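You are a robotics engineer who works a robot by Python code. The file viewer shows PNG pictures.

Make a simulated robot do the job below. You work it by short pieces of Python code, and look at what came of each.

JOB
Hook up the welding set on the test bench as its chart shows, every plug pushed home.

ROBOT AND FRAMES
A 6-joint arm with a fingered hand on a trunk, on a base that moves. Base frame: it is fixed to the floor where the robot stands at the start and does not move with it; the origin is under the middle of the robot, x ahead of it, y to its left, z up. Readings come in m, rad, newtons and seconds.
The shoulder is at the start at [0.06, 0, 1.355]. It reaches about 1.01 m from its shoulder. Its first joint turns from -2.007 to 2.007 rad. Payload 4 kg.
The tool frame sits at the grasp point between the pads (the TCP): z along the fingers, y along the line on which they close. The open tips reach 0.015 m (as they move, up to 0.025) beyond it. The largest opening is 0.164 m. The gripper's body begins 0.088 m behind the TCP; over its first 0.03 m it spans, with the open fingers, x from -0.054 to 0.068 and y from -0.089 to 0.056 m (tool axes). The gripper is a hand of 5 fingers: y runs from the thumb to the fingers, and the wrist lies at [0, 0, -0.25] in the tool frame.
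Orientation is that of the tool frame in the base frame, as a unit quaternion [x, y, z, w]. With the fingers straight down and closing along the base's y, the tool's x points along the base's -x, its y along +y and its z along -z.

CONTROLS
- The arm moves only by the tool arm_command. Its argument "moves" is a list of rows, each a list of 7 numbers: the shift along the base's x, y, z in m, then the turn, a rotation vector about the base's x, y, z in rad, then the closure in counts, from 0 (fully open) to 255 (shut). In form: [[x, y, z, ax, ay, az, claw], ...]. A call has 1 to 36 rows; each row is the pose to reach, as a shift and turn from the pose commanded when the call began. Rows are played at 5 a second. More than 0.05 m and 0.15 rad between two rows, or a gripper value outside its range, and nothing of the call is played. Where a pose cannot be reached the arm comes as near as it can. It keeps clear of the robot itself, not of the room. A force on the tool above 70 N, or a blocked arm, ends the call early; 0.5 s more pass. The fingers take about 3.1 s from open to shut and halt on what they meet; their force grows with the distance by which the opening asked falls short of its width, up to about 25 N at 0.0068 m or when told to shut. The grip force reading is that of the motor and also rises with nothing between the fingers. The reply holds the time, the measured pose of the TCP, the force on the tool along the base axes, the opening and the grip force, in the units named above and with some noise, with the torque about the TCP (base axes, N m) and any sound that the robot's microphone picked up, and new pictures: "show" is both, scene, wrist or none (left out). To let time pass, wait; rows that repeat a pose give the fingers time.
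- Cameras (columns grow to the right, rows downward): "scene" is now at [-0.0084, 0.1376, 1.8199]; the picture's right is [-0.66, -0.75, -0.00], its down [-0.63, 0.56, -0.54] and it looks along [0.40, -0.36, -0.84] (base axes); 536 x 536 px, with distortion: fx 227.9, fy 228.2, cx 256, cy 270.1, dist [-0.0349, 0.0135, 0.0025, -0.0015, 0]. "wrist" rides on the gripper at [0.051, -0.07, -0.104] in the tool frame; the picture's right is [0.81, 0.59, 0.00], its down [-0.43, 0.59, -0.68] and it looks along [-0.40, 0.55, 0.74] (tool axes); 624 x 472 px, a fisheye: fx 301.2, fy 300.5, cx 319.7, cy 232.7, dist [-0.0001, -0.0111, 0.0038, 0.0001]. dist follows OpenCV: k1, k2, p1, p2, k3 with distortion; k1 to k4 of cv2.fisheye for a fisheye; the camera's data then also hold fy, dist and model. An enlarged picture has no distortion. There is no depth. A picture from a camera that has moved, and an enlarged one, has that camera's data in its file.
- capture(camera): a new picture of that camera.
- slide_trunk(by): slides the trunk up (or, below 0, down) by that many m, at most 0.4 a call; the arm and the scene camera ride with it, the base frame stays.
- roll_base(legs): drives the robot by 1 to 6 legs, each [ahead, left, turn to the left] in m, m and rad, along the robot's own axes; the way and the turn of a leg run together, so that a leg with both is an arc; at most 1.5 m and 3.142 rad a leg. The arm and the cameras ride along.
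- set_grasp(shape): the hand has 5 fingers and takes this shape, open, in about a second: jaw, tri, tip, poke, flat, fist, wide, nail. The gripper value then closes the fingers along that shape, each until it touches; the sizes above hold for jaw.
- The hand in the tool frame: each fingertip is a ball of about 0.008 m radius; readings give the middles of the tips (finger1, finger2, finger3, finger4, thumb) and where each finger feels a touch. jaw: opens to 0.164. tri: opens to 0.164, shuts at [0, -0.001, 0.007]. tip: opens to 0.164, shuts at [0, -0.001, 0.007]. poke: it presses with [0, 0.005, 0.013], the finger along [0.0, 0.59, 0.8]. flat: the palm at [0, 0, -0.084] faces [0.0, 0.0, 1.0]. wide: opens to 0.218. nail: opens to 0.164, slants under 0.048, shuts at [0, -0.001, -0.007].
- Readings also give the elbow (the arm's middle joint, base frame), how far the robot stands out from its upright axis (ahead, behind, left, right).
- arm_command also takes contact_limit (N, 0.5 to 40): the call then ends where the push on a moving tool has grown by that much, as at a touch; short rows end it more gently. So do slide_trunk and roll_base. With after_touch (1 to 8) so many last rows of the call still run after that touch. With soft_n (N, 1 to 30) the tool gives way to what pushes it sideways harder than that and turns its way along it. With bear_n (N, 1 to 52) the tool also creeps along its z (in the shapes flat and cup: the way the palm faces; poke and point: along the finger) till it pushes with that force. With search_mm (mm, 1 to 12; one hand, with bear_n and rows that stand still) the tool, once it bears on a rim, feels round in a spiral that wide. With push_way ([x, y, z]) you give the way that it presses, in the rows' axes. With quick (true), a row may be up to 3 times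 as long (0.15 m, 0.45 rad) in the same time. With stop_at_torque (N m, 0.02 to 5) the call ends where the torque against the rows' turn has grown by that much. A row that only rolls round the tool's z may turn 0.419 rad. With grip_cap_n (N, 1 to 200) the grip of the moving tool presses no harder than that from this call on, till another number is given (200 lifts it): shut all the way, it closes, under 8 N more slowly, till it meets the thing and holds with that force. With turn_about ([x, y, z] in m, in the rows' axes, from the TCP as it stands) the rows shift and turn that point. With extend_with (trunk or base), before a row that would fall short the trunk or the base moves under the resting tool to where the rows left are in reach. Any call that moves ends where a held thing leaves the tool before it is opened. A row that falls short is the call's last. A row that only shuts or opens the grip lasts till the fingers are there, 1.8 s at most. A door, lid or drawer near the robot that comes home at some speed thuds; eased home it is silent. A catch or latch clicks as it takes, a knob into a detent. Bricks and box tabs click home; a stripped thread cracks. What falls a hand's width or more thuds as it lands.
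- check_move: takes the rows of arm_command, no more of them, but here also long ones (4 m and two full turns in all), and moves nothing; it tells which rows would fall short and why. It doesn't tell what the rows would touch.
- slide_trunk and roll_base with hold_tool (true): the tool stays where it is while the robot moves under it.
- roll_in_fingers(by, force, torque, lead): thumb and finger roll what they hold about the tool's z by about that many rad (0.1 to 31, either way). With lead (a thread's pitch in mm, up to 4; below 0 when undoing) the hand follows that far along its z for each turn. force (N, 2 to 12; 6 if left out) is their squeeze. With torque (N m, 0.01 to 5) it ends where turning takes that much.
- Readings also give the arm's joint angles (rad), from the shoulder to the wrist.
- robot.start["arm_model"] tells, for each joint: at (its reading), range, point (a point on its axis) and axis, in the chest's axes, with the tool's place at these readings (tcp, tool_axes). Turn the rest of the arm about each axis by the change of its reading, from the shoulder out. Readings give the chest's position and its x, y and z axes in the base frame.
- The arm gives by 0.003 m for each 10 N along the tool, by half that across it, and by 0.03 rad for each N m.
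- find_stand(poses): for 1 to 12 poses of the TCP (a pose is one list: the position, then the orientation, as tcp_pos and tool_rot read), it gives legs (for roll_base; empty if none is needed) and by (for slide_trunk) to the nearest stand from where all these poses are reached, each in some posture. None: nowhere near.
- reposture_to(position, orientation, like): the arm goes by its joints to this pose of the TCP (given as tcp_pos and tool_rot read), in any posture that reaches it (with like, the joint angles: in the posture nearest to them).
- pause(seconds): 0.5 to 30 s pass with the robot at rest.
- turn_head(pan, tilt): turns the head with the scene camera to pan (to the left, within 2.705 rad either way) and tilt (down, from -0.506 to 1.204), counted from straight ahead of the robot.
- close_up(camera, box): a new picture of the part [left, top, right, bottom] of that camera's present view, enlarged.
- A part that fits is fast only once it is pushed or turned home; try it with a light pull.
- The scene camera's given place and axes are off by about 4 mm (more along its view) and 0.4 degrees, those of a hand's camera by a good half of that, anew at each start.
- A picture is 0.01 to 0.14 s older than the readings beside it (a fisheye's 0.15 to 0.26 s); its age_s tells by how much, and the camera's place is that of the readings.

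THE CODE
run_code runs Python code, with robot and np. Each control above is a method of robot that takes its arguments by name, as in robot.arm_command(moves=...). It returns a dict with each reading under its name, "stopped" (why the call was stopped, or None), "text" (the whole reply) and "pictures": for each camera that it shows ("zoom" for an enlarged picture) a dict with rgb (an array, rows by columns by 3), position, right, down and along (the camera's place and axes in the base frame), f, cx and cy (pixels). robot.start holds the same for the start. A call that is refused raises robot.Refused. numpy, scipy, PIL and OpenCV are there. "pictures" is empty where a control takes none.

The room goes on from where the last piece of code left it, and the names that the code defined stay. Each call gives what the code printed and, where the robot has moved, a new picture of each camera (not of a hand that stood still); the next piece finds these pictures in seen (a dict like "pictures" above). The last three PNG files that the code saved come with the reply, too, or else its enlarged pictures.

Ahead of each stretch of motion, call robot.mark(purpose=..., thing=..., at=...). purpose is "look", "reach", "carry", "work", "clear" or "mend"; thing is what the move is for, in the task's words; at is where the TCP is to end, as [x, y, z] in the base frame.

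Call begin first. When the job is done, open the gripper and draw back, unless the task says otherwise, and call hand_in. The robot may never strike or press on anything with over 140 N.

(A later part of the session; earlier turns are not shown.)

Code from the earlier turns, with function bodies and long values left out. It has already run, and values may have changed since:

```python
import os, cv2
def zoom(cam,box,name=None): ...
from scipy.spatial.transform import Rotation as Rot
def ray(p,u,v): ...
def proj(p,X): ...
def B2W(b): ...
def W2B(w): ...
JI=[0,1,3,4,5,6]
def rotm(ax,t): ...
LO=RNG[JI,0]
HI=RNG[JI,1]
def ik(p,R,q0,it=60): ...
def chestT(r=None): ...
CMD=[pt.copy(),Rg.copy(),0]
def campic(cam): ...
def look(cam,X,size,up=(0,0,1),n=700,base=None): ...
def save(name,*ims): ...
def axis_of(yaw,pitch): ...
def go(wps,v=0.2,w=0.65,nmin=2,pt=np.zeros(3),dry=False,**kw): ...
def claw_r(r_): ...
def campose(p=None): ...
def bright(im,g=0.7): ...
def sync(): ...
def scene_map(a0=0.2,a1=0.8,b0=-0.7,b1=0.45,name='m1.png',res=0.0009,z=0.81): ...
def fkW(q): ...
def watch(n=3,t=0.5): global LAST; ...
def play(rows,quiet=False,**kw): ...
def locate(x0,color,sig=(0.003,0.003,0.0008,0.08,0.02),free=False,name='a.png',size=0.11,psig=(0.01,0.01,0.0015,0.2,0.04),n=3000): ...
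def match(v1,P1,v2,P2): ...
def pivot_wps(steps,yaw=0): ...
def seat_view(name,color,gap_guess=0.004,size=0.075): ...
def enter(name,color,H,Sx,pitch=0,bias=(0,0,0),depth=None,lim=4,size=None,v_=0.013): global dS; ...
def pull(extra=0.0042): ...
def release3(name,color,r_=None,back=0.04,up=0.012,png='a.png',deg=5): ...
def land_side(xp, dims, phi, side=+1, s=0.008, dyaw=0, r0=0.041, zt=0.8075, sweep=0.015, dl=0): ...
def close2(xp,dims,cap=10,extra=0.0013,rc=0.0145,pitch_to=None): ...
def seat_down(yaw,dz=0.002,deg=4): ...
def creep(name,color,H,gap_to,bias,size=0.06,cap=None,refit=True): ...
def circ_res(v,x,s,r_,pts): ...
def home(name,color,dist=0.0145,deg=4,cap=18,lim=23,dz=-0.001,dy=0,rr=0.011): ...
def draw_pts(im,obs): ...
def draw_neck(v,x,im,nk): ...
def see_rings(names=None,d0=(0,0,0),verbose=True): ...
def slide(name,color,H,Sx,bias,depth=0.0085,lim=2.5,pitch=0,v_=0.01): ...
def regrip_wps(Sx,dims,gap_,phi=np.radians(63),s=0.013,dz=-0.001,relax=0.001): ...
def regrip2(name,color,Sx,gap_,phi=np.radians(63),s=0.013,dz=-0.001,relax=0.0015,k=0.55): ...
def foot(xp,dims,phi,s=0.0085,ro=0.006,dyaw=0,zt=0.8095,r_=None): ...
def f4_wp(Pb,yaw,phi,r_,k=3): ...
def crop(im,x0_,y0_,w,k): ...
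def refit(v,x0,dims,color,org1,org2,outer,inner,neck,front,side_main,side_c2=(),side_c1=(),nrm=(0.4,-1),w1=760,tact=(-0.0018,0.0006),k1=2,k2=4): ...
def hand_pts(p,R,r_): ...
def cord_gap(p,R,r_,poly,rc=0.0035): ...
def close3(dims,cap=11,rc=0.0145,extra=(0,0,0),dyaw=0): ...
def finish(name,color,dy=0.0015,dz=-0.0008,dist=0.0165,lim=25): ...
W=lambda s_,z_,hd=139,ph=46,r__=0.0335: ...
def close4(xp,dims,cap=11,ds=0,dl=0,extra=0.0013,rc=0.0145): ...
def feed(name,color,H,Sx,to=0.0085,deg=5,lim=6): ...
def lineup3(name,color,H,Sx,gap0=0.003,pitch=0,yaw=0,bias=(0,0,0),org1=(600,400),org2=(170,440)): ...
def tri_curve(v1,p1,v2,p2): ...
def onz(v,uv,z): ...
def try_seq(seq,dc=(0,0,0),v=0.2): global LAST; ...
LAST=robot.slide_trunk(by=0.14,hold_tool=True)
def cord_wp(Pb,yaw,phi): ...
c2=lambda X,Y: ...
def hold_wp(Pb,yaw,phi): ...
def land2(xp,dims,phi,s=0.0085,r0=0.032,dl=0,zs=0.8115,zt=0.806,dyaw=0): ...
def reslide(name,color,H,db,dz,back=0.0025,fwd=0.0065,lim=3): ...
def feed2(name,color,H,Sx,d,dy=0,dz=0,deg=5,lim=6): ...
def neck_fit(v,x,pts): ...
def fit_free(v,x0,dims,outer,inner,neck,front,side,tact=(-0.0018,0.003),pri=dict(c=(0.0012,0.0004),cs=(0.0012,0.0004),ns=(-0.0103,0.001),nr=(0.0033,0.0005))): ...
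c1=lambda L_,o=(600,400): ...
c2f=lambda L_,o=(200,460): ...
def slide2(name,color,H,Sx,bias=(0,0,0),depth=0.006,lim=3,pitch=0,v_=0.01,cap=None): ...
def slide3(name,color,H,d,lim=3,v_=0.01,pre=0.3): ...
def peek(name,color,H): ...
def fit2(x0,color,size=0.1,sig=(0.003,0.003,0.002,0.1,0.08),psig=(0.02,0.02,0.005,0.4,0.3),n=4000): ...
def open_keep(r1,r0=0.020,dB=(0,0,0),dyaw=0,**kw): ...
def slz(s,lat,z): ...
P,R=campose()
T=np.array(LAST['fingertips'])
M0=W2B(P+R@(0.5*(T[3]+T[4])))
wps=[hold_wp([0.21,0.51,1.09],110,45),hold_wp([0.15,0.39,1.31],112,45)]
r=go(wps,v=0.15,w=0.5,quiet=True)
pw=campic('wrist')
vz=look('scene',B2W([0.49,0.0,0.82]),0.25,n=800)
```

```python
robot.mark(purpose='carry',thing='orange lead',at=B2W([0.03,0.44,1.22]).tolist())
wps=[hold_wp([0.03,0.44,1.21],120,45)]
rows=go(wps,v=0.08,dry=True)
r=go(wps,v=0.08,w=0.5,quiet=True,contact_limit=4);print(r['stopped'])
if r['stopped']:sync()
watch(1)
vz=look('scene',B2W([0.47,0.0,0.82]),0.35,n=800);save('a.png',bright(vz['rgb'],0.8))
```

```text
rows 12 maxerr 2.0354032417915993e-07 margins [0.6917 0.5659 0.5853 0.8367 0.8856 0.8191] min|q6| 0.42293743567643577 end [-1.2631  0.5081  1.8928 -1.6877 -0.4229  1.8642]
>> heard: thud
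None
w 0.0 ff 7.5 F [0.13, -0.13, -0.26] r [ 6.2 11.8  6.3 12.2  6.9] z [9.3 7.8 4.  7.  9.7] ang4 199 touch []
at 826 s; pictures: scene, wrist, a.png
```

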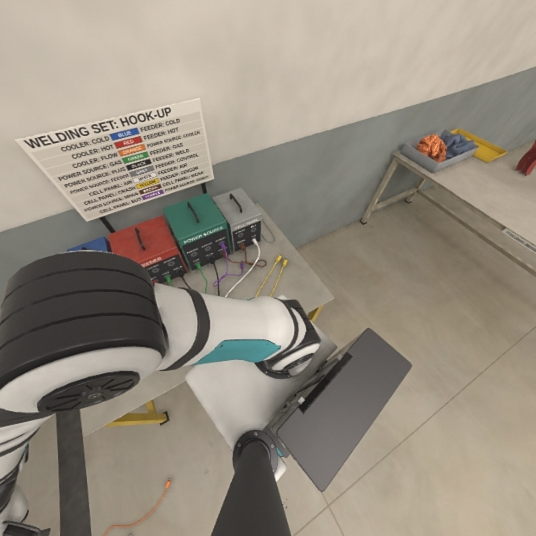

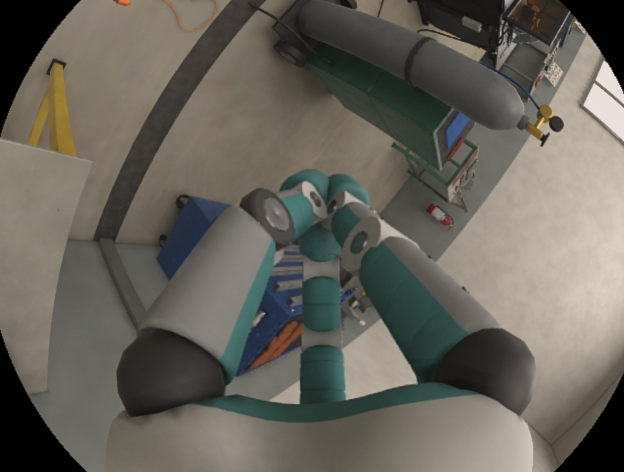

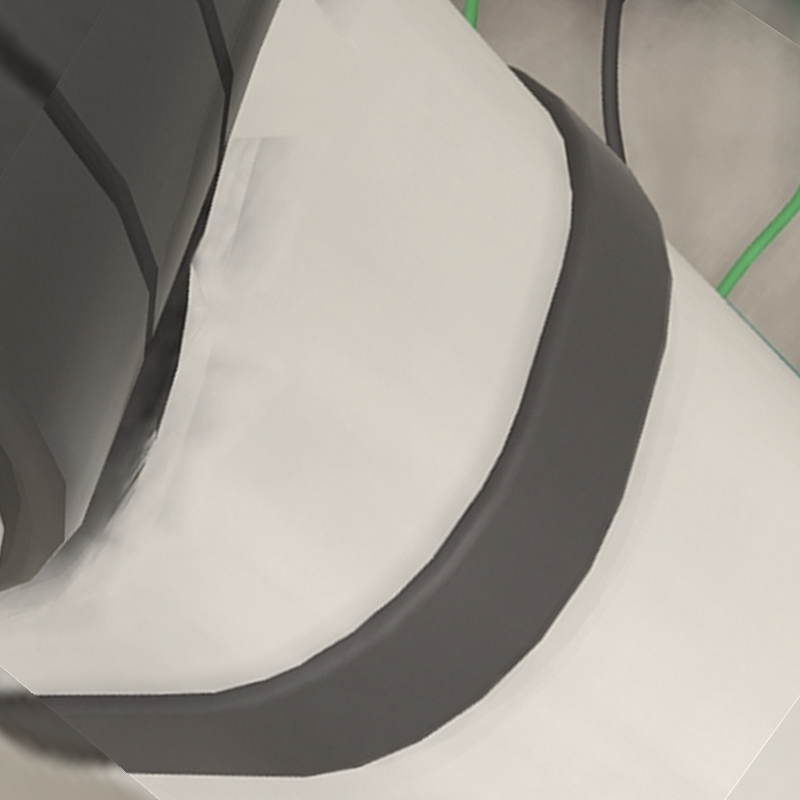

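```python
print(r['text'])
print(robot.start['text'][:3000])
ps=campic('scene')
def onzW(v,uv,z):
    o,d=ray(v,*uv);return o+d*(z-o[2])/d[2]
z1=zoom('scene',[80,440,200,536]);save('a.png',z1['rgb'])
z2=zoom('wrist',[90,0,250,60]);save('b.png',z2['rgb'])
```

```text
time: 825.2
tcp_pos: [0.119, 0.424, 1.2218]
tool_rot: [0.146, 0.912, 0.341, -0.176]
wrist_force: [0.9, -0.8, -0.4]
wrist_torque: [0.0, -0.02, -0.03]
width: 0.0
finger_force: 5.4
shape: jaw
fingertips: [[0.0057, 0.0009, 0.0098], [0.0044, 0.011, 0.0078], [-0.005, 0.0039, 0.004], [-0.0147, -0.0031, 0.0073], [0.0001, -0.0075, 0.0096]]
joint angles: [-1.262, 0.511, 0.0, 1.888, -1.689, -0.431, 1.866]
elbow: [0.0844, -0.0358, 1.6699]
joints allow a turn about the tool's z of: [1.047, -4.887]
trunk travel left (down, up): [-0.911, 0.079]
robot x, y, heading: [-0.0401, -0.2346, 0.002]
stands out: [0.308, 0.326, 0.684, 0.31]
chest position: [-0.0392, -0.2287, 1.3821]
chest axes: [[1.0, 0.0016, -0.0003], [-0.0016, 1.0, -0.0028], [0.0003, 0.0028, 1.0]]
head pan, tilt: [-0.724, 1.002]
heard: thud
time: 0.0
tcp_pos: [-0.0149, -0.4429, 1.1735]
tool_rot: [0.0, 1.0, 0.0, 0.0]
wrist_force: [-0.9, 0.0, -0.4]
wrist_torque: [0.0, 0.02, 0.02]
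width: 0.164
finger_force: 0.1
shape: jaw
fingertips: [[0.0852, -0.0277, 0.0079], [0.053, 0.0732, 0.0071], [-0.0531, 0.0729, 0.0073], [-0.0856, -0.0278, 0.0076], [0.0002, -0.0892, 0.008]]
joint angles: [1.735, 0.283, 0.0, 2.077, 0.0, 0.78, 2.978]
elbow: [0.0399, -0.1344, 1.6833]
trunk travel left (down, up): [-0.883, 0.107]
robot x, y, heading: [0.0, 0.0019, -0.001]
stands out: [0.308, 0.308, 0.308, 0.542]
chest position: [-0.0013, -0.0005, 1.3543]
chest axes: [[1.0, 0.0, 0.0006], [0.0, 1.0, 0.0007], [-0.0006, -0.0007, 1.0]]
head pan, tilt: [-0.724, 1.002]
at 826 s; pictures: a.png, b.png
```

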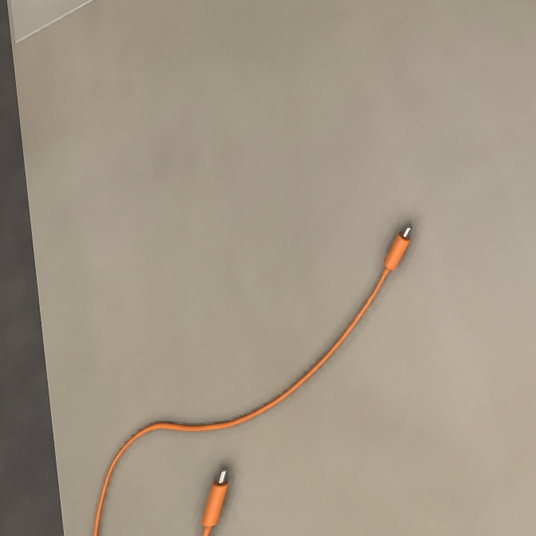

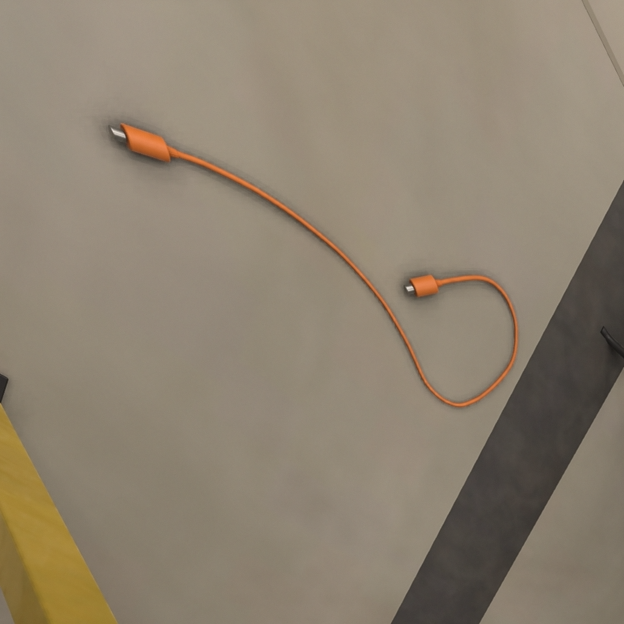

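```python
for nm,v_,pts in [('scene',z1,[(388,268),(404,236),(408,227),(209,527),(220,485),(224,471),(160,426),(97,530)]),('wrist',z2,[(170,153),(124,133),(111,129),(437,284),(412,288),(405,289),(462,405),(516,340)])]:
    print(nm,[onzW(v_,q,0.009).round(3).tolist() for q in pts])
print(LO,HI)
save('a.png',cv2.resize(ps['rgb'],(1072,1072),interpolation=cv2.INTER_CUBIC))
```

```text
scene [[0.028, 0.55, 0.009], [0.042, 0.518, 0.009], [0.046, 0.509, 0.009], [-0.034, 0.83, 0.009], [-0.01, 0.805, 0.009], [-0.002, 0.796, 0.009], [0.088, 0.84, 0.009], [0.054, 0.933, 0.009]]
wrist [[0.029, 0.551, 0.009], [0.039, 0.516, 0.009], [0.043, 0.507, 0.009], [-0.034, 0.834, 0.009], [-0.009, 0.804, 0.009], [-0.002, 0.795, 0.009], [0.091, 0.906, 0.009], [-0.04, 0.962, 0.009]]
[-1.9548 -0.3142  0.0349 -2.8623 -1.4137 -3.002 ] [1.9548 2.7053 2.5656 2.8623 1.4137 3.002 ]
at 826 s; pictures: a.png
```

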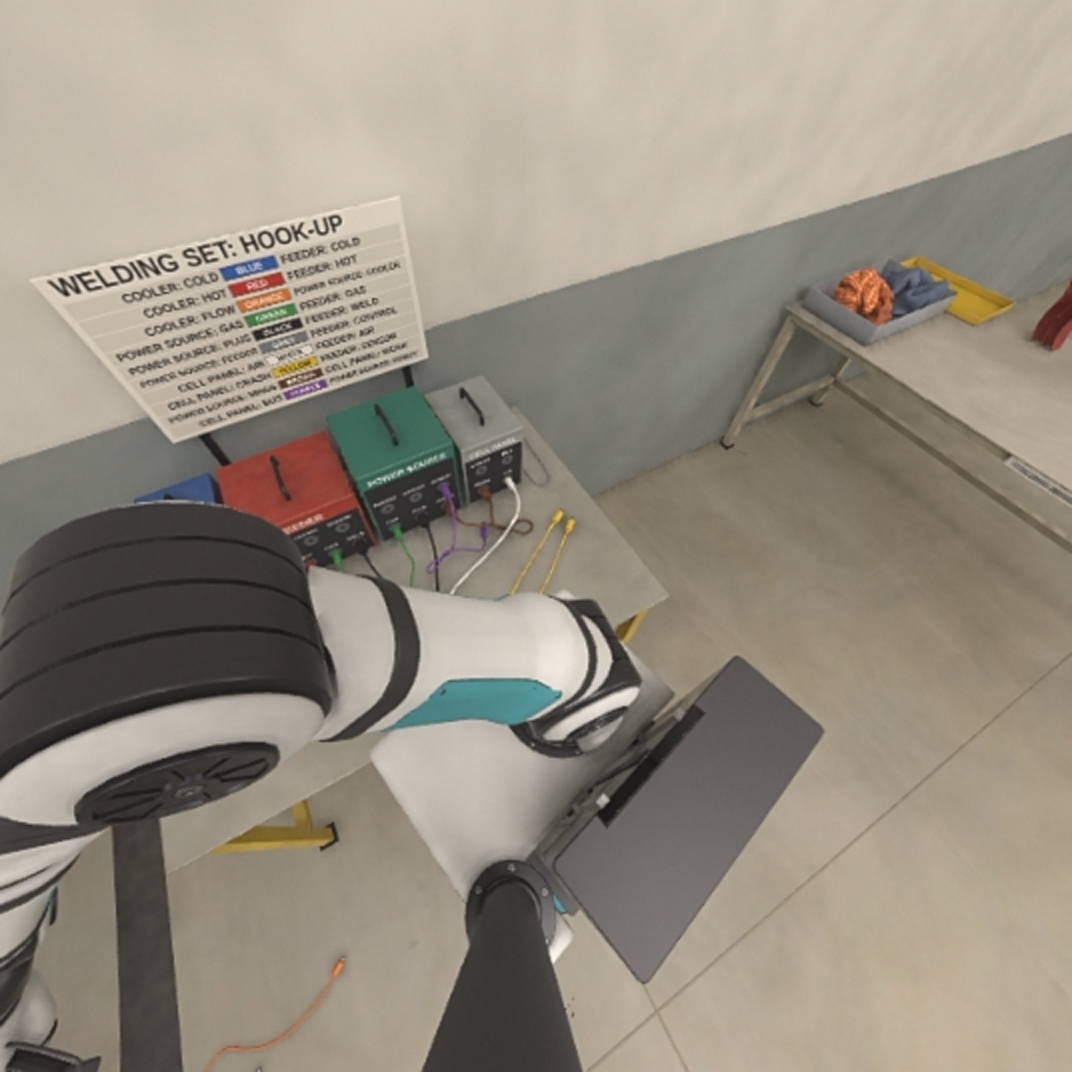

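```python
for z_ in (1.15,1.2,1.25,1.3):print(z_,[ (onzW(ps,q,z_)-np.array([-0.04,-0.2346,0])).round(3)[:2].tolist() for q in [(186,379),(283,297),(337,346),(279,481),(412,365),(323,490)]])
print('bench feet',[onzW(ps,q,0.0).round(3) for q in [(165,418),(150,405)]])
def Rdown(psi):
    # tool x along base heading psi, z down
    x=np.array([np.cos(psi),np.sin(psi),0]);z=np.array([0,0,-1.]);return np.array([x,np.cross(z,x),z]).T
CA=np.array([0.0345,0.534,0.009])
for psi in (-72,108):
    q=Rot.from_matrix(Rdown(np.radians(psi))).as_quat()
    try:print(psi,robot.find_stand(poses=[list(CA+[0,0,0.006])+list(q)])['text'])
    except Exception as e:print(e)
def ik_at(p,R,chest,q0):
    q,e=ik(p-np.array(chest),R,np.array(q0,float));return q.round(2),round(e,4),np.minimum(q-LO,HI-q).min().round(2)
q0=np.array(LAST['joint angles'])[JI]
for ch in [(-0.17,0.05,0.62),(-0.17,0.05,0.72),(-0.15,0.02,0.62),(-0.2,0.08,0.7)]:
    for psi in (-72,108):print(ch,psi,ik_at(CA+[0,0,0.006],Rdown(np.radians(psi)),ch,[-1.2,1.6,1.0,0,0.6,0]))
```

```text
1.15 [[0.187, 0.234], [0.187, -0.149], [-0.037, -0.156], [-0.14, 0.189], [-0.218, -0.278], [-0.217, 0.125]]
1.2 [[0.173, 0.227], [0.173, -0.128], [-0.035, -0.135], [-0.13, 0.186], [-0.203, -0.247], [-0.202, 0.126]]
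1.25 [[0.159, 0.221], [0.159, -0.107], [-0.033, -0.113], [-0.121, 0.183], [-0.188, -0.217], [-0.187, 0.128]]
1.3 [[0.145, 0.215], [0.145, -0.086], [-0.03, -0.091], [-0.111, 0.18], [-0.173, -0.187], [-0.172, 0.129]]
bench feet [array([0.351, 0.385, 0.   ]), array([0.489, 0.426, 0.   ])]
-72 legs: [[0.0, 0.3, 0.0]]
by: -0.8
108 legs: [[0.0, 0.3, 0.0]]
by: -0.8
(-0.17, 0.05, 0.62) -72 (array([-1.28,  1.4 ,  1.46, -0.  ,  0.28, -2.17]), np.float64(0.0), np.float64(0.67))
(-0.17, 0.05, 0.62) 108 (array([-1.28,  1.4 ,  1.46, -0.  ,  0.28,  0.97]), np.float64(0.0), np.float64(0.67))
(-0.17, 0.05, 0.72) -72 (array([-1.28,  1.69,  1.14, -0.  ,  0.3 , -2.17]), np.float64(0.0), np.float64(0.67))
(-0.17, 0.05, 0.72) 108 (array([-1.28,  1.69,  1.14, -0.  ,  0.3 ,  0.97]), np.float64(0.0), np.float64(0.67))
(-0.15, 0.02, 0.62) -72 (array([-1.33,  1.43,  1.37, -0.  ,  0.34, -2.12]), np.float64(0.0), np.float64(0.62))
(-0.15, 0.02, 0.62) 108 (array([-1.33,  1.43,  1.37, -0.  ,  0.34,  1.02]), np.float64(0.0), np.float64(0.62))
(-0.2, 0.08, 0.7) -72 (array([-1.2 ,  1.61,  1.29, -0.  ,  0.24, -2.25]), np.float64(0.0), np.float64(0.75))
(-0.2, 0.08, 0.7) 108 (array([-1.2 ,  1.61,  1.29, -0.  ,  0.24,  0.89]), np.float64(0.0), np.float64(0.75))
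at 826 s; pictures: scene, wrist
```

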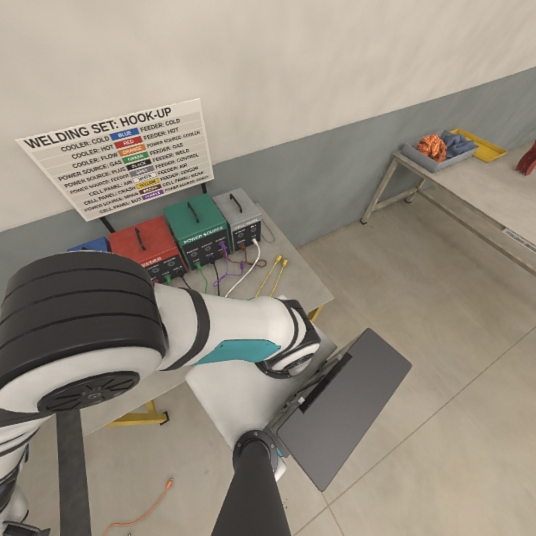

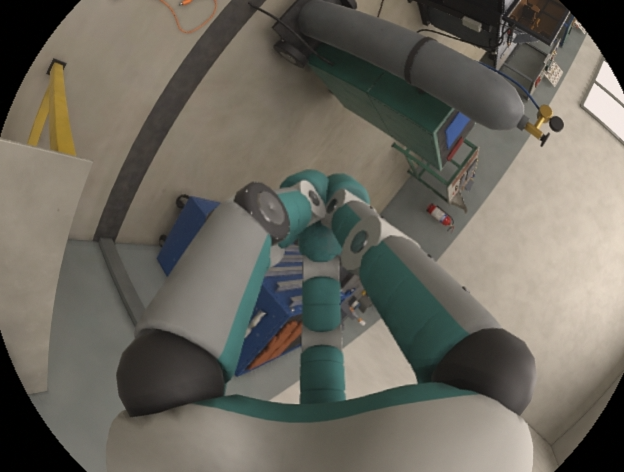

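```python
print(ik_at(CA+[0,0,0.006],Rdown(np.radians(108)),(-0.10,0.06,0.75),[-1.2,1.6,1.0,0,0.6,0]))
robot.mark(purpose='mend',thing='orange lead (fallen to the floor)',at=(CA+[0,0,0.12]).tolist())
r=robot.roll_base(legs=[[-0.07,0.29,0.0]]);LAST=r;print(r['stopped'],r['robot x, y, heading'],r['stands out'])
if not r['stopped']:
    for k in range(2):
        r=robot.slide_trunk(by=-0.315);LAST=r;print(r['stopped'],r['chest position'],r['tcp_pos'],r['wrist_force'])
        if r['stopped']:break
sync();print(CMD)
```

```text
(array([-1.42,  1.76,  1.13, -0.  ,  0.25,  1.1 ]), np.float64(0.0), np.float64(0.54))
None [-0.1118, 0.0613, 0.005] [0.308, 0.333, 0.684, 0.313]
None [-0.1068, 0.0602, 1.0703] [0.0467, 0.7143, 0.9085] [-0.1, -0.4, -0.6]
None [-0.1079, 0.0591, 0.7559] [0.0466, 0.7138, 0.5915] [-0.1, 1.2, 0.3]
[array([0.0474, 0.7139, 0.5923]), array([[-0.8984,  0.3788, -0.2221],
       [ 0.1397,  0.726 ,  0.6734],
       [ 0.4163,  0.574 , -0.7051]]), np.float64(252.0)]
at 838 s; pictures: scene, wrist
```

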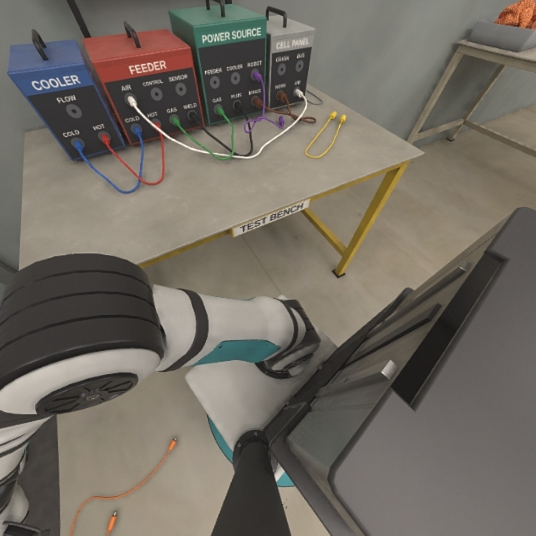

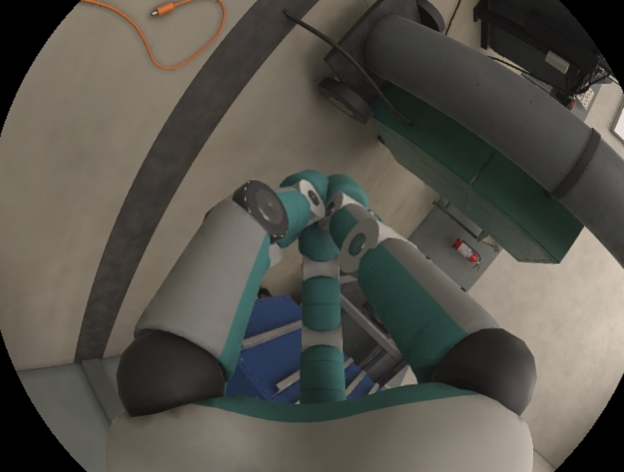

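```python
ps=campic('scene');z1=zoom('scene',[130,400,220,490]);save('a.png',z1['rgb'])
vA=look('scene',CA,0.14,n=700);save('b.png',vA['rgb'])
Rh=Rdown(np.radians(108));ph=CA+[0,0,0.11]
c,Rc=chestT();q,e=ik(Rc.T@(ph-c),Rc.T@Rh,np.array([-1.4,1.5,1.3,0,0.3,1.1]));print(q,e,LAST['joint angles'])
robot.mark(purpose='mend',thing='orange lead (fallen to the floor)',at=ph.tolist())
r=robot.reposture_to(position=ph.tolist(),orientation=Rot.from_matrix(Rh).as_quat().tolist(),like=[q[0],q[1],0,q[2],q[3],q[4],q[5]]);LAST=r
print(r['text']);sync()
```

```text
[-1.3918  1.4598  1.4603 -0.0012  0.2179  1.0869] 1.1196620763464992e-08 [-1.262, 0.518, 0.0, 1.885, -1.682, -0.431, 1.859]
time: 841.8
tcp_pos: [0.0347, 0.5335, 0.1198]
tool_rot: [0.587, 0.809, -0.002, 0.001]
wrist_force: [-0.7, 0.6, 0.2]
wrist_torque: [-0.01, 0.02, -0.02]
width: 0.0
finger_force: 10.8
shape: jaw
fingertips: [[0.0058, 0.001, 0.0099], [0.0044, 0.011, 0.0078], [-0.0042, 0.0041, 0.0043], [-0.0108, -0.0042, 0.0055], [-0.0007, -0.0073, 0.0082]]
joint angles: [-1.389, 1.461, 0.0, 1.454, 0.003, 0.229, 1.08]
elbow: [0.013, 0.4062, 0.7553]
trunk travel left (down, up): [-0.281, 0.709]
robot x, y, heading: [-0.1101, 0.0593, 0.01]
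stands out: [0.308, 0.333, 0.535, 0.313]
chest position: [-0.108, 0.0594, 0.7559]
chest axes: [[1.0, 0.0082, -0.0001], [-0.0082, 1.0, -0.0031], [0.0, 0.0031, 1.0]]
head pan, tilt: [-0.724, 1.002]
at 842 s; pictures: scene, wrist, a.png, b.png
```

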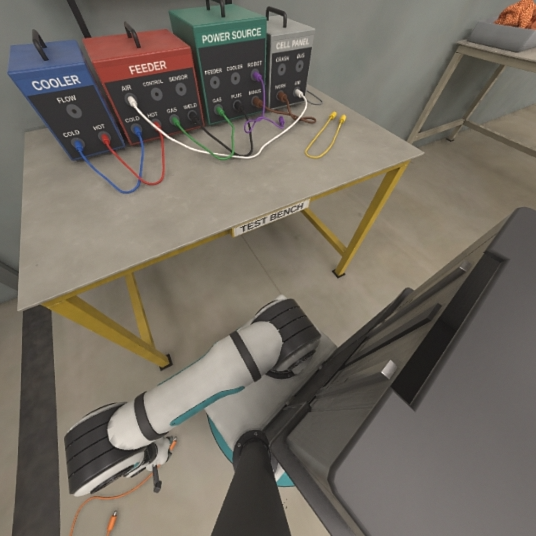

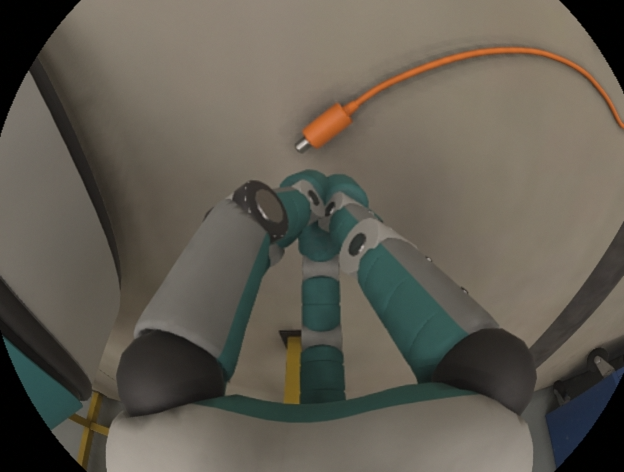

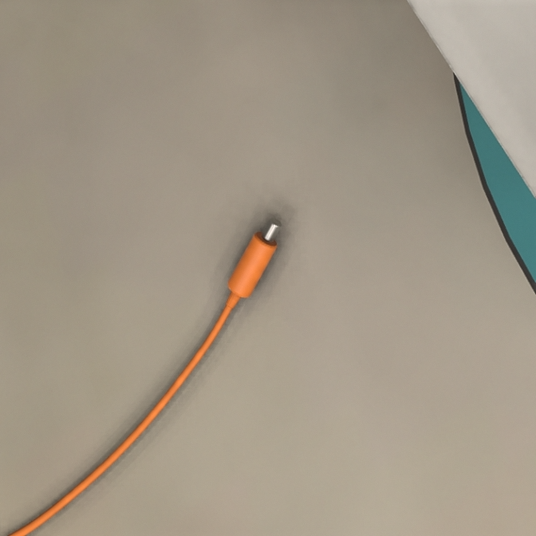

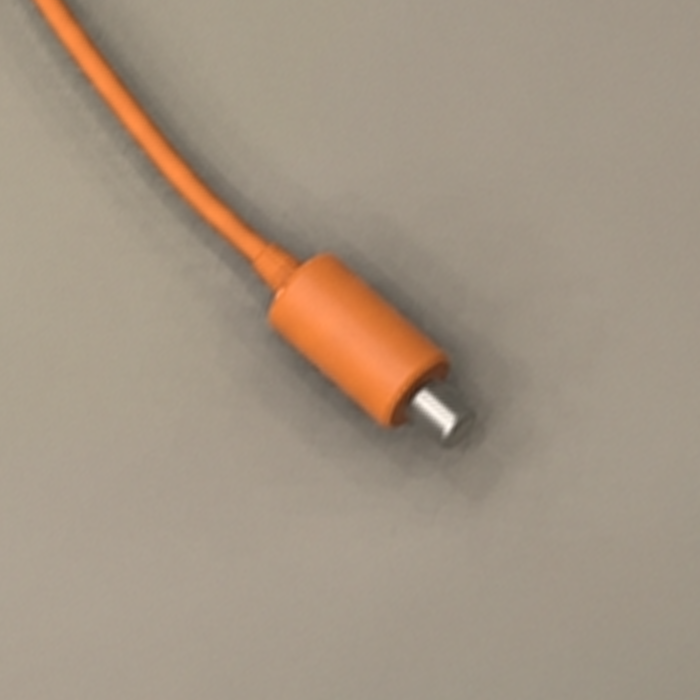

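```python
x0=np.r_[W2B(np.array([0.029,0.550,0.0093])),np.radians(-72+12.3),0]
xf,v=locate(x0,'orange',sig=(0.004,0.004,0.0005,0.08,0.01),psig=(0.02,0.02,0.001,0.3,0.02))
ax=axis_of(xf[3],0);Cc=B2W(xf[:3])+0.017*ax;print(Cc,np.degrees(np.arctan2(ax[1],ax[0])))
```

```text
n 59 med err mm 0.09
orange [-0.0903  0.5491  0.0118] [-54.5631   1.02  ] [0.0093 0.034  0.005  0.0115]
[0.0358 0.5401 0.0118] -66.89557271681927
at 842 s; pictures: a.png
```

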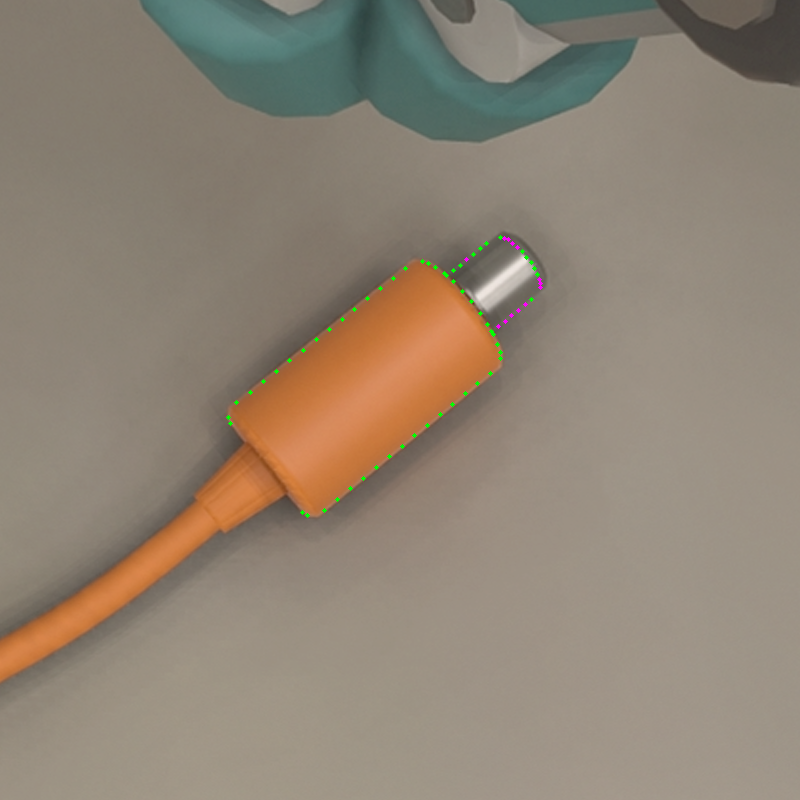

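```python
Rg=Rdown(np.radians(113));pg=np.r_[Cc[:2],0]+0.0018*Rg[:,1]
robot.mark(purpose='mend',thing='orange plug (on the floor)',at=(pg+[0,0,0.016]).tolist())
sync();go([(pg+[0,0,0.06],Rg,claw_r(0.030)),(pg+[0,0,0.028],Rg,claw_r(0.037))],v=0.08,quiet=True,grip_cap_n=200)
r=go([(pg+[0,0,0.011],Rg,claw_r(0.037))],v=0.015,contact_limit=3,quiet=True);print(r['stopped'],r['tcp_pos'],r['wrist_force'])
sync();watch(1)
vw=look('wrist',Cc,0.12,n=800);save('a.png',bright(vw['rgb'],0.8))
```

```text
STOPPED stopped in row 7: the force on the tool changed by as much as was asked; the commanded pose now lies on the row's line, as far along as the tool got
stopped in row 7: the force on the tool changed by as much as was asked; the commanded pose now lies on the row's line, as far along as the tool got [0.0384, 0.5402, 0.016] [-0.6, 0.3, 0.8]
w 0.0583 ff 0.0 F [0.21, 0.33, 1.92] r [37.2 37.9 37.3 36.2 37.6] z [6.2 5.6 7.  6.4 7.4] ang4 197 touch [0, 0, 1, 0, 0]
at 846 s; pictures: scene, wrist, a.png
```

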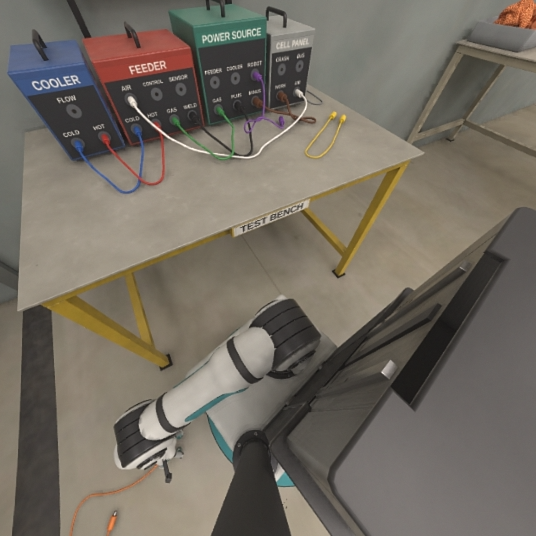

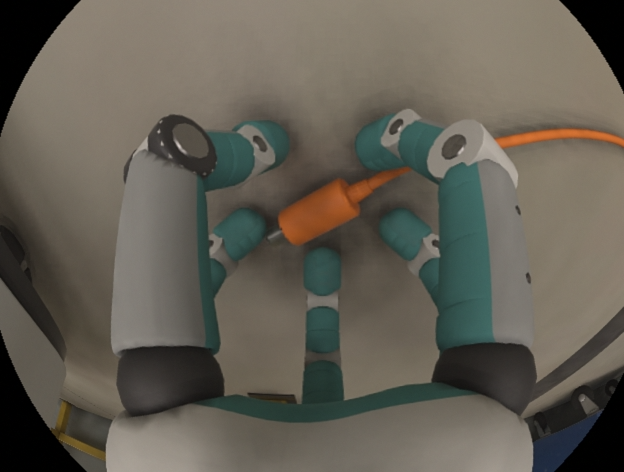

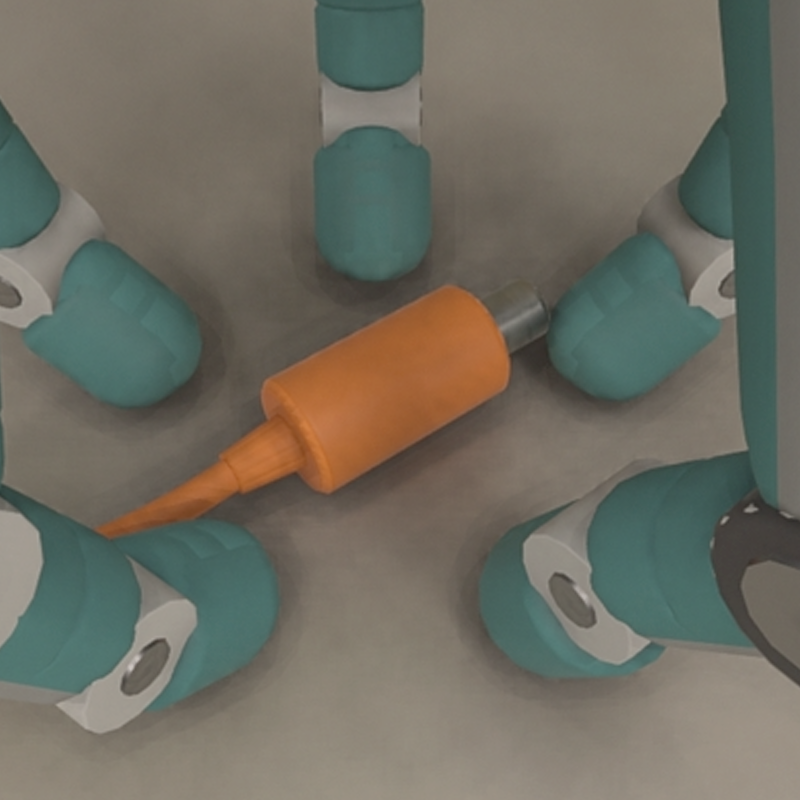

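```python
sync()
rows=[np.r_[0,0,0.0004,0,0,0,claw_r(r_)] for r_ in (0.033,0.028,0.023,0.019,0.015,0.011,0.011,0.011)]
play(rows,grip_cap_n=18,quiet=True);watch(2)
vw=look('wrist',Cc,0.12,n=800);save('a.png',bright(vw['rgb'],0.8))
go([(CMD[0]+[0,0,0.06],CMD[1],CMD[2])],v=0.05,quiet=True);watch(1)
vw=look('wrist',campose()[0],0.12,n=800);save('b.png',bright(vw['rgb'],0.8))
print(LAST['touch'])
```

```text
STOPPED stopped in row 5: the held thing left the tool; the commanded pose is now the measured one
w 0.0135 ff 0.0 F [-0.28, -0.07, 0.04] r [15.2 14.7 13.6 14.9 13.7] z [6.  6.8 6.9 6.1 6.8] ang4 200 touch []
w 0.0144 ff 0.1 F [0.0, -0.17, 0.2] r [15.2 14.7 15.2 14.9 14.8] z [6.  6.8 7.3 6.1 6.1] ang4 200 touch []
w 0.0059 ff 0.0 F [0.19, 0.34, -0.45] r [11.5 12.6 11.5 11.5 11.8] z [6.6 6.6 7.2 7.5 7.4] ang4 197 touch []
Traceback (most recent call last):
  File "code422", line 7, in <module>
    print(LAST['touch'])
          ~~~~^^^^^^^^^
KeyError: 'touch'
at 853 s; pictures: scene, wrist, a.png, b.png
```

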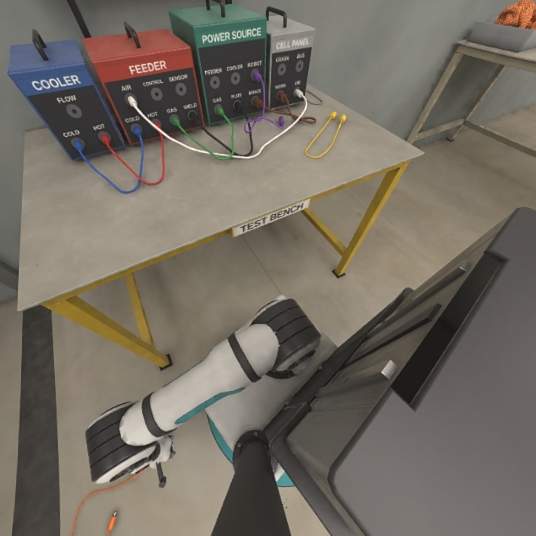

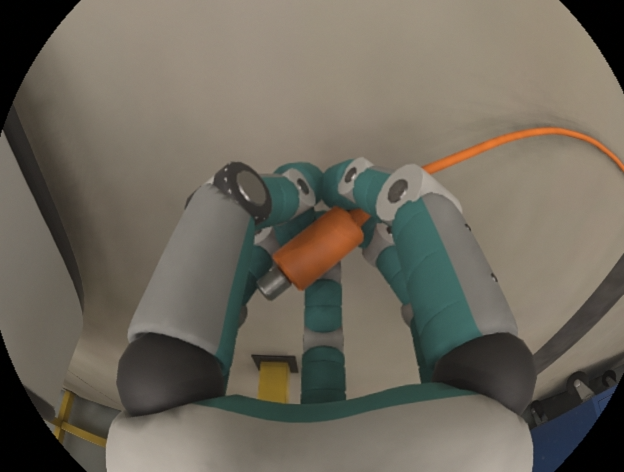

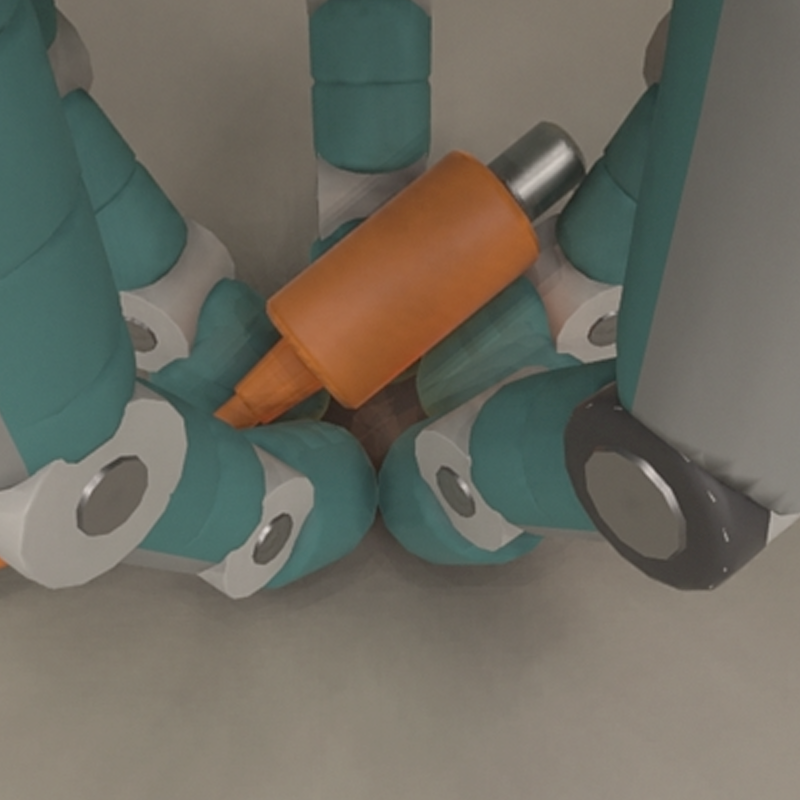

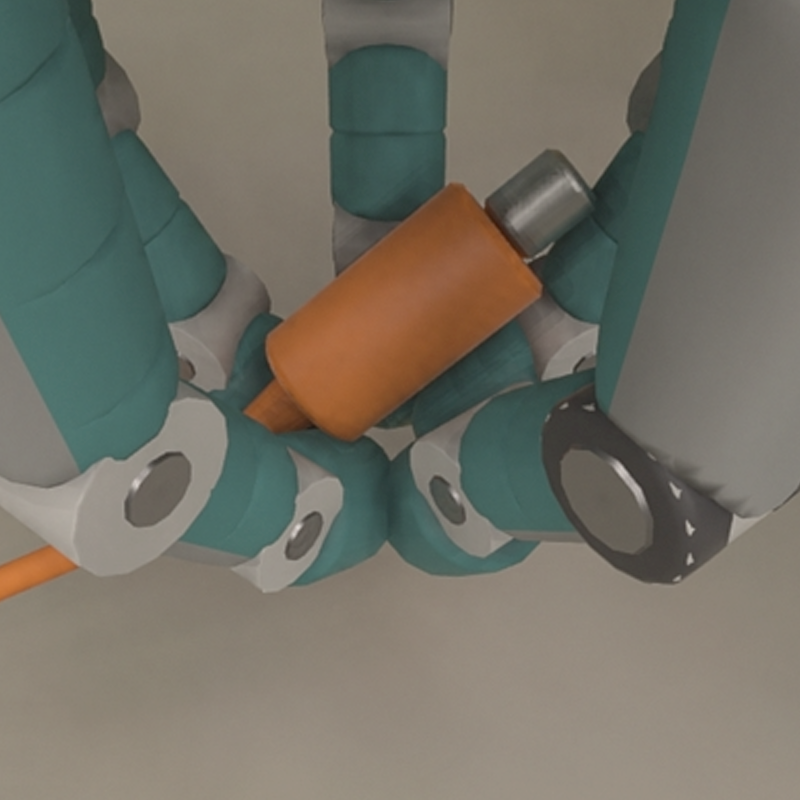

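```python
sync();print(CMD[0],CMD[2])
def Rtilt(psi,tdir,t):
    # top-down hand with fingers leaned by t toward base heading tdir
    d=np.array([np.cos(tdir),np.sin(tdir),0]);return rotm(np.cross([0,0,-1.],d),t)@Rdown(psi)
for chz in (1.386,1.45):
  for pB in [(0.05,0.45),(0.30,0.38),(0.40,0.33)]:
    for z_ in (1.5,1.56):
      for t in (0,20,35):
        p=B2W([pB[0],pB[1],z_]);br=np.arctan2(p[1]-0.06,p[0]+0.05)
        print(chz,pB,z_,t,ik_at(p,Rtilt(np.radians(113),br,np.radians(t)),(-0.108,0.059,chz),[-br,0.2,1.6,0,1.0,0.3]))
```

```text
[0.0381 0.5404 0.0753] 246.0
1.386 (0.05, 0.45) 1.5 0 (array([-1.09, -0.08,  1.72, -0.  ,  1.41,  0.69]), np.float64(0.0334), np.float64(0.0))
1.386 (0.05, 0.45) 1.5 20 (array([-1.09, -0.31,  1.99, -0.  ,  1.13,  0.69]), np.float64(0.0061), np.float64(0.0))
1.386 (0.05, 0.45) 1.5 35 (array([-1.09, -0.31,  2.21, -0.01,  0.85,  0.7 ]), np.float64(0.1091), np.float64(0.0))
1.386 (0.05, 0.45) 1.56 0 (array([-1.09, -0.07,  1.54, -0.  ,  1.41,  0.69]), np.float64(0.0984), np.float64(0.0))
1.386 (0.05, 0.45) 1.56 20 (array([-1.09, -0.31,  1.83, -0.  ,  1.28,  0.69]), np.float64(0.0), np.float64(0.0))
1.386 (0.05, 0.45) 1.56 35 (array([-1.09, -0.31,  2.06, -0.01,  0.99,  0.69]), np.float64(0.1064), np.float64(0.0))
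1.386 (0.3, 0.38) 1.5 0 (array([-0.53,  0.12,  1.49,  0.  ,  1.41,  0.13]), np.float64(0.0433), np.float64(0.0))
1.386 (0.3, 0.38) 1.5 20 (array([-0.53, -0.12,  1.8 , -0.  ,  1.11,  0.13]), np.float64(0.0), np.float64(0.19))
1.386 (0.3, 0.38) 1.5 35 (array([-0.53, -0.28,  2.02, -0.  ,  0.79,  0.13]), np.float64(0.0), np.float64(0.03))
1.386 (0.3, 0.38) 1.56 0 (array([-0.53,  0.15,  1.29,  0.  ,  1.41,  0.13]), np.float64(0.1118), np.float64(0.0))
1.386 (0.3, 0.38) 1.56 20 (array([-0.53, -0.11,  1.64, -0.  ,  1.26,  0.13]), np.float64(0.0), np.float64(0.16))
1.386 (0.3, 0.38) 1.56 35 (array([-0.53, -0.28,  1.88, -0.  ,  0.93,  0.13]), np.float64(0.0), np.float64(0.03))
1.386 (0.4, 0.33) 1.5 0 (array([-0.33,  0.28,  1.3 ,  0.  ,  1.41, -0.07]), np.float64(0.0604), np.float64(0.0))
1.386 (0.4, 0.33) 1.5 20 (array([-0.33,  0.02,  1.65, -0.  ,  1.12, -0.07]), np.float64(0.0), np.float64(0.3))
1.386 (0.4, 0.33) 1.5 35 (array([-0.34, -0.14,  1.89, -0.  ,  0.77, -0.07]), np.float64(0.0), np.float64(0.18))
1.386 (0.4, 0.33) 1.56 0 (array([-0.33,  0.31,  1.07,  0.  ,  1.41, -0.07]), np.float64(0.1355), np.float64(0.0))
1.386 (0.4, 0.33) 1.56 20 (array([-0.33,  0.03,  1.49, -0.  ,  1.27, -0.07]), np.float64(0.0), np.float64(0.15))
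1.386 (0.4, 0.33) 1.56 35 (array([-0.34, -0.14,  1.75, -0.  ,  0.92, -0.07]), np.float64(0.0), np.float64(0.17))
1.45 (0.05, 0.45) 1.5 0 (array([-1.09, -0.07,  1.87, -0.  ,  1.34,  0.69]), np.float64(0.0), np.float64(0.07))
1.45 (0.05, 0.45) 1.5 20 (array([-1.09, -0.31,  2.13, -0.  ,  0.97,  0.69]), np.float64(0.0), np.float64(0.0))
1.45 (0.05, 0.45) 1.5 35 (array([-1.09, -0.31,  2.35, -0.01,  0.68,  0.7 ]), np.float64(0.0931), np.float64(0.0))
1.45 (0.05, 0.45) 1.56 0 (array([-1.09, -0.08,  1.73, -0.  ,  1.41,  0.69]), np.float64(0.0293), np.float64(0.0))
1.45 (0.05, 0.45) 1.56 20 (array([-1.09, -0.31,  2.  , -0.  ,  1.12,  0.69]), np.float64(0.0061), np.float64(0.0))
1.45 (0.05, 0.45) 1.56 35 (array([-1.09, -0.31,  2.22, -0.01,  0.84,  0.7 ]), np.float64(0.1087), np.float64(0.0))
1.45 (0.3, 0.38) 1.5 0 (array([-0.53,  0.13,  1.65,  0.  ,  1.36,  0.13]), np.float64(0.0), np.float64(0.05))
1.45 (0.3, 0.38) 1.5 20 (array([-0.53, -0.1 ,  1.94, -0.  ,  0.95,  0.13]), np.float64(0.0), np.float64(0.21))
1.45 (0.3, 0.38) 1.5 35 (array([-0.53, -0.25,  2.16, -0.  ,  0.62,  0.13]), np.float64(0.0), np.float64(0.06))
1.45 (0.3, 0.38) 1.56 0 (array([-0.53,  0.12,  1.5 ,  0.  ,  1.41,  0.13]), np.float64(0.0391), np.float64(0.0))
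1.45 (0.3, 0.38) 1.56 20 (array([-0.53, -0.12,  1.81, -0.  ,  1.1 ,  0.13]), np.float64(0.0), np.float64(0.19))
1.45 (0.3, 0.38) 1.56 35 (array([-0.53, -0.28,  2.03, -0.  ,  0.78,  0.13]), np.float64(0.0), np.float64(0.03))
1.45 (0.4, 0.33) 1.5 0 (array([-0.33,  0.27,  1.46,  0.  ,  1.4 , -0.07]), np.float64(0.0), np.float64(0.01))
1.45 (0.4, 0.33) 1.5 20 (array([-0.33,  0.04,  1.79, -0.  ,  0.96, -0.07]), np.float64(0.0), np.float64(0.35))
1.45 (0.4, 0.33) 1.5 35 (array([-0.34, -0.11,  2.02, -0.  ,  0.61, -0.07]), np.float64(0.0), np.float64(0.21))
1.45 (0.4, 0.33) 1.56 0 (array([-0.33,  0.27,  1.31,  0.  ,  1.41, -0.07]), np.float64(0.056), np.float64(0.0))
1.45 (0.4, 0.33) 1.56 20 (array([-0.33,  0.02,  1.66, -0.  ,  1.11, -0.07]), np.float64(0.0), np.float64(0.31))
1.45 (0.4, 0.33) 1.56 35 (array([-0.34, -0.14,  1.9 , -0.  ,  0.76, -0.07]), np.float64(0.0), np.float64(0.18))
at 853 s; pictures: none, as the robot has not moved
```

```python
robot.mark(purpose='mend',thing='orange lead (lift it back onto the bench)',at=[0.038,0.54,0.75])
sync();go([(CMD[0]+[0,0,0.04],CMD[1],252)],v=0.08,quiet=True,grip_cap_n=14);watch(1)
for k in range(2):
    r=robot.slide_trunk(by=0.315);LAST=r;print(r['stopped'],r['chest position'],r['tcp_pos'],r['wrist_force'],[l for l in r['text'].split('\n') if 'heard' in l])
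    if r['stopped']:break
sync();watch(1)
vw=look('wrist',campose()[0],0.14,n=800);save('a.png',bright(vw['rgb'],0.8))
```

```text
w 0.0 ff 13.9 F [-0.03, 0.13, -0.28] r [ 6.7 10.4  7.8  7.6  7.4] z [ 9.7  8.1 11.2 10.9  7.9] ang4 194 touch [1, 0, 0, 0, 0]
None [-0.1081, 0.0607, 1.0699] [0.0374, 0.5429, 0.4301] [0.5, 1.2, -0.4] []
None [-0.108, 0.0608, 1.3856] [0.0362, 0.5429, 0.7449] [1.0, -0.1, -1.4] []
w 0.0 ff 14.5 F [0.3, -0.05, -0.92] r [ 6.7 10.4  7.8  8.6  7.4] z [ 9.7  8.1 11.2 10.8  7.9] ang4 199 touch [1, 0, 0, 0, 0]
at 865 s; pictures: scene, wrist, a.png
```

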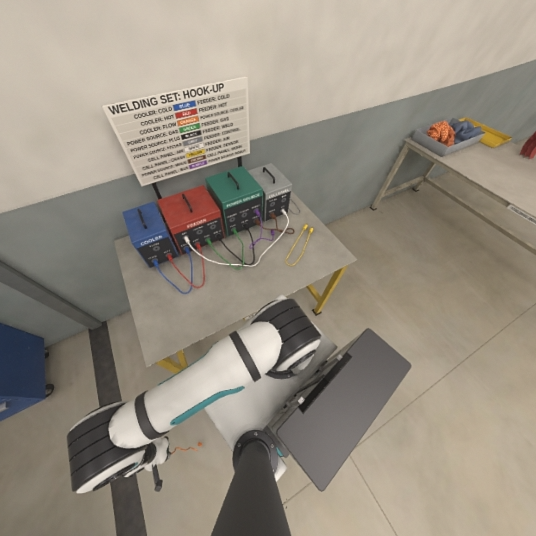

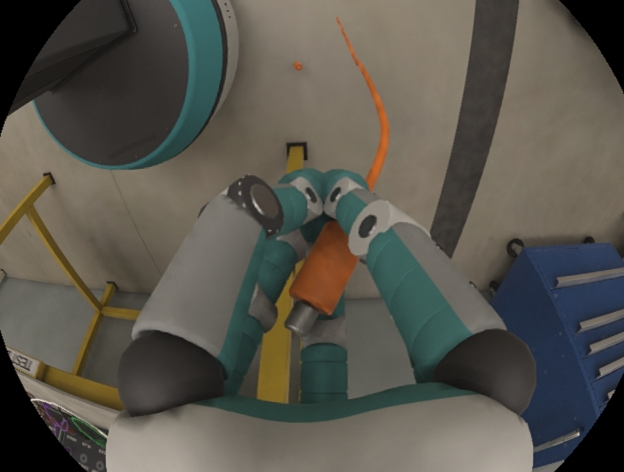

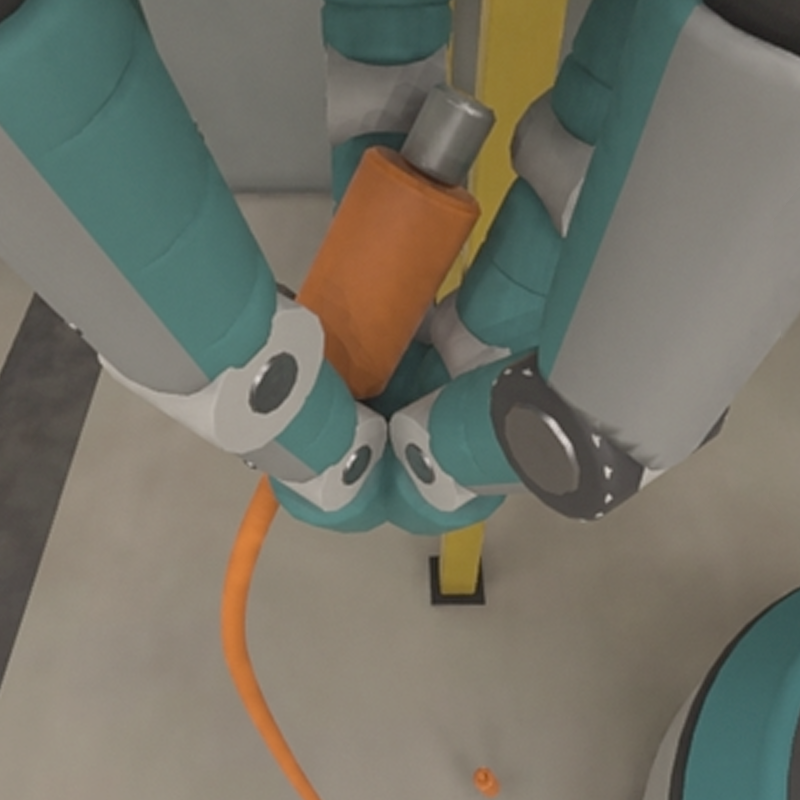

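```python
def tw(p,t,psi=113):
    p=np.array(p,float);br=np.arctan2(p[1]-0.06,p[0]+0.05);return (p,Rtilt(np.radians(psi),br,np.radians(t)),CMD[2])
sync()
wps=[tw([0.05,0.58,0.98],5),tw([0.10,0.62,1.28],14),tw([0.17,0.61,1.52],23),tw(B2W([0.25,0.50,1.56]),25),tw(B2W([0.42,0.41,1.56]),24)]
rows=go(wps,v=0.2,w=0.4,dry=True)
robot.mark(purpose='mend',thing='orange lead (lift it back onto the bench)',at=wps[-1][0].tolist())
r=go(wps[:3],v=0.22,w=0.4,quiet=True);print(r['stopped'],r['wrist_force'])
watch(1)
P=campose()[0]
vs=look('scene',np.r_[P[:2],0.95],0.7,n=900);save('a.png',bright(vs['rgb'],0.8))
```

```text
rows 33 maxerr 7.134247193160913e-06 margins [0.5658 0.304  0.6952 2.8352 0.2075 2.0087] min|q6| 0.23017827677687808 end [-0.4167  0.1612  1.353   0.0052  1.2062  0.0232]
None [-0.5, -0.1, 0.4]
w 0.0 ff 13.7 F [0.37, 0.18, -0.29] r [ 6.7 10.4  7.8  8.6  7.4] z [ 9.7  8.1 11.2 10.8  7.9] ang4 199 touch [1, 0, 0, 0, 0]
at 875 s; pictures: scene, wrist, a.png
```

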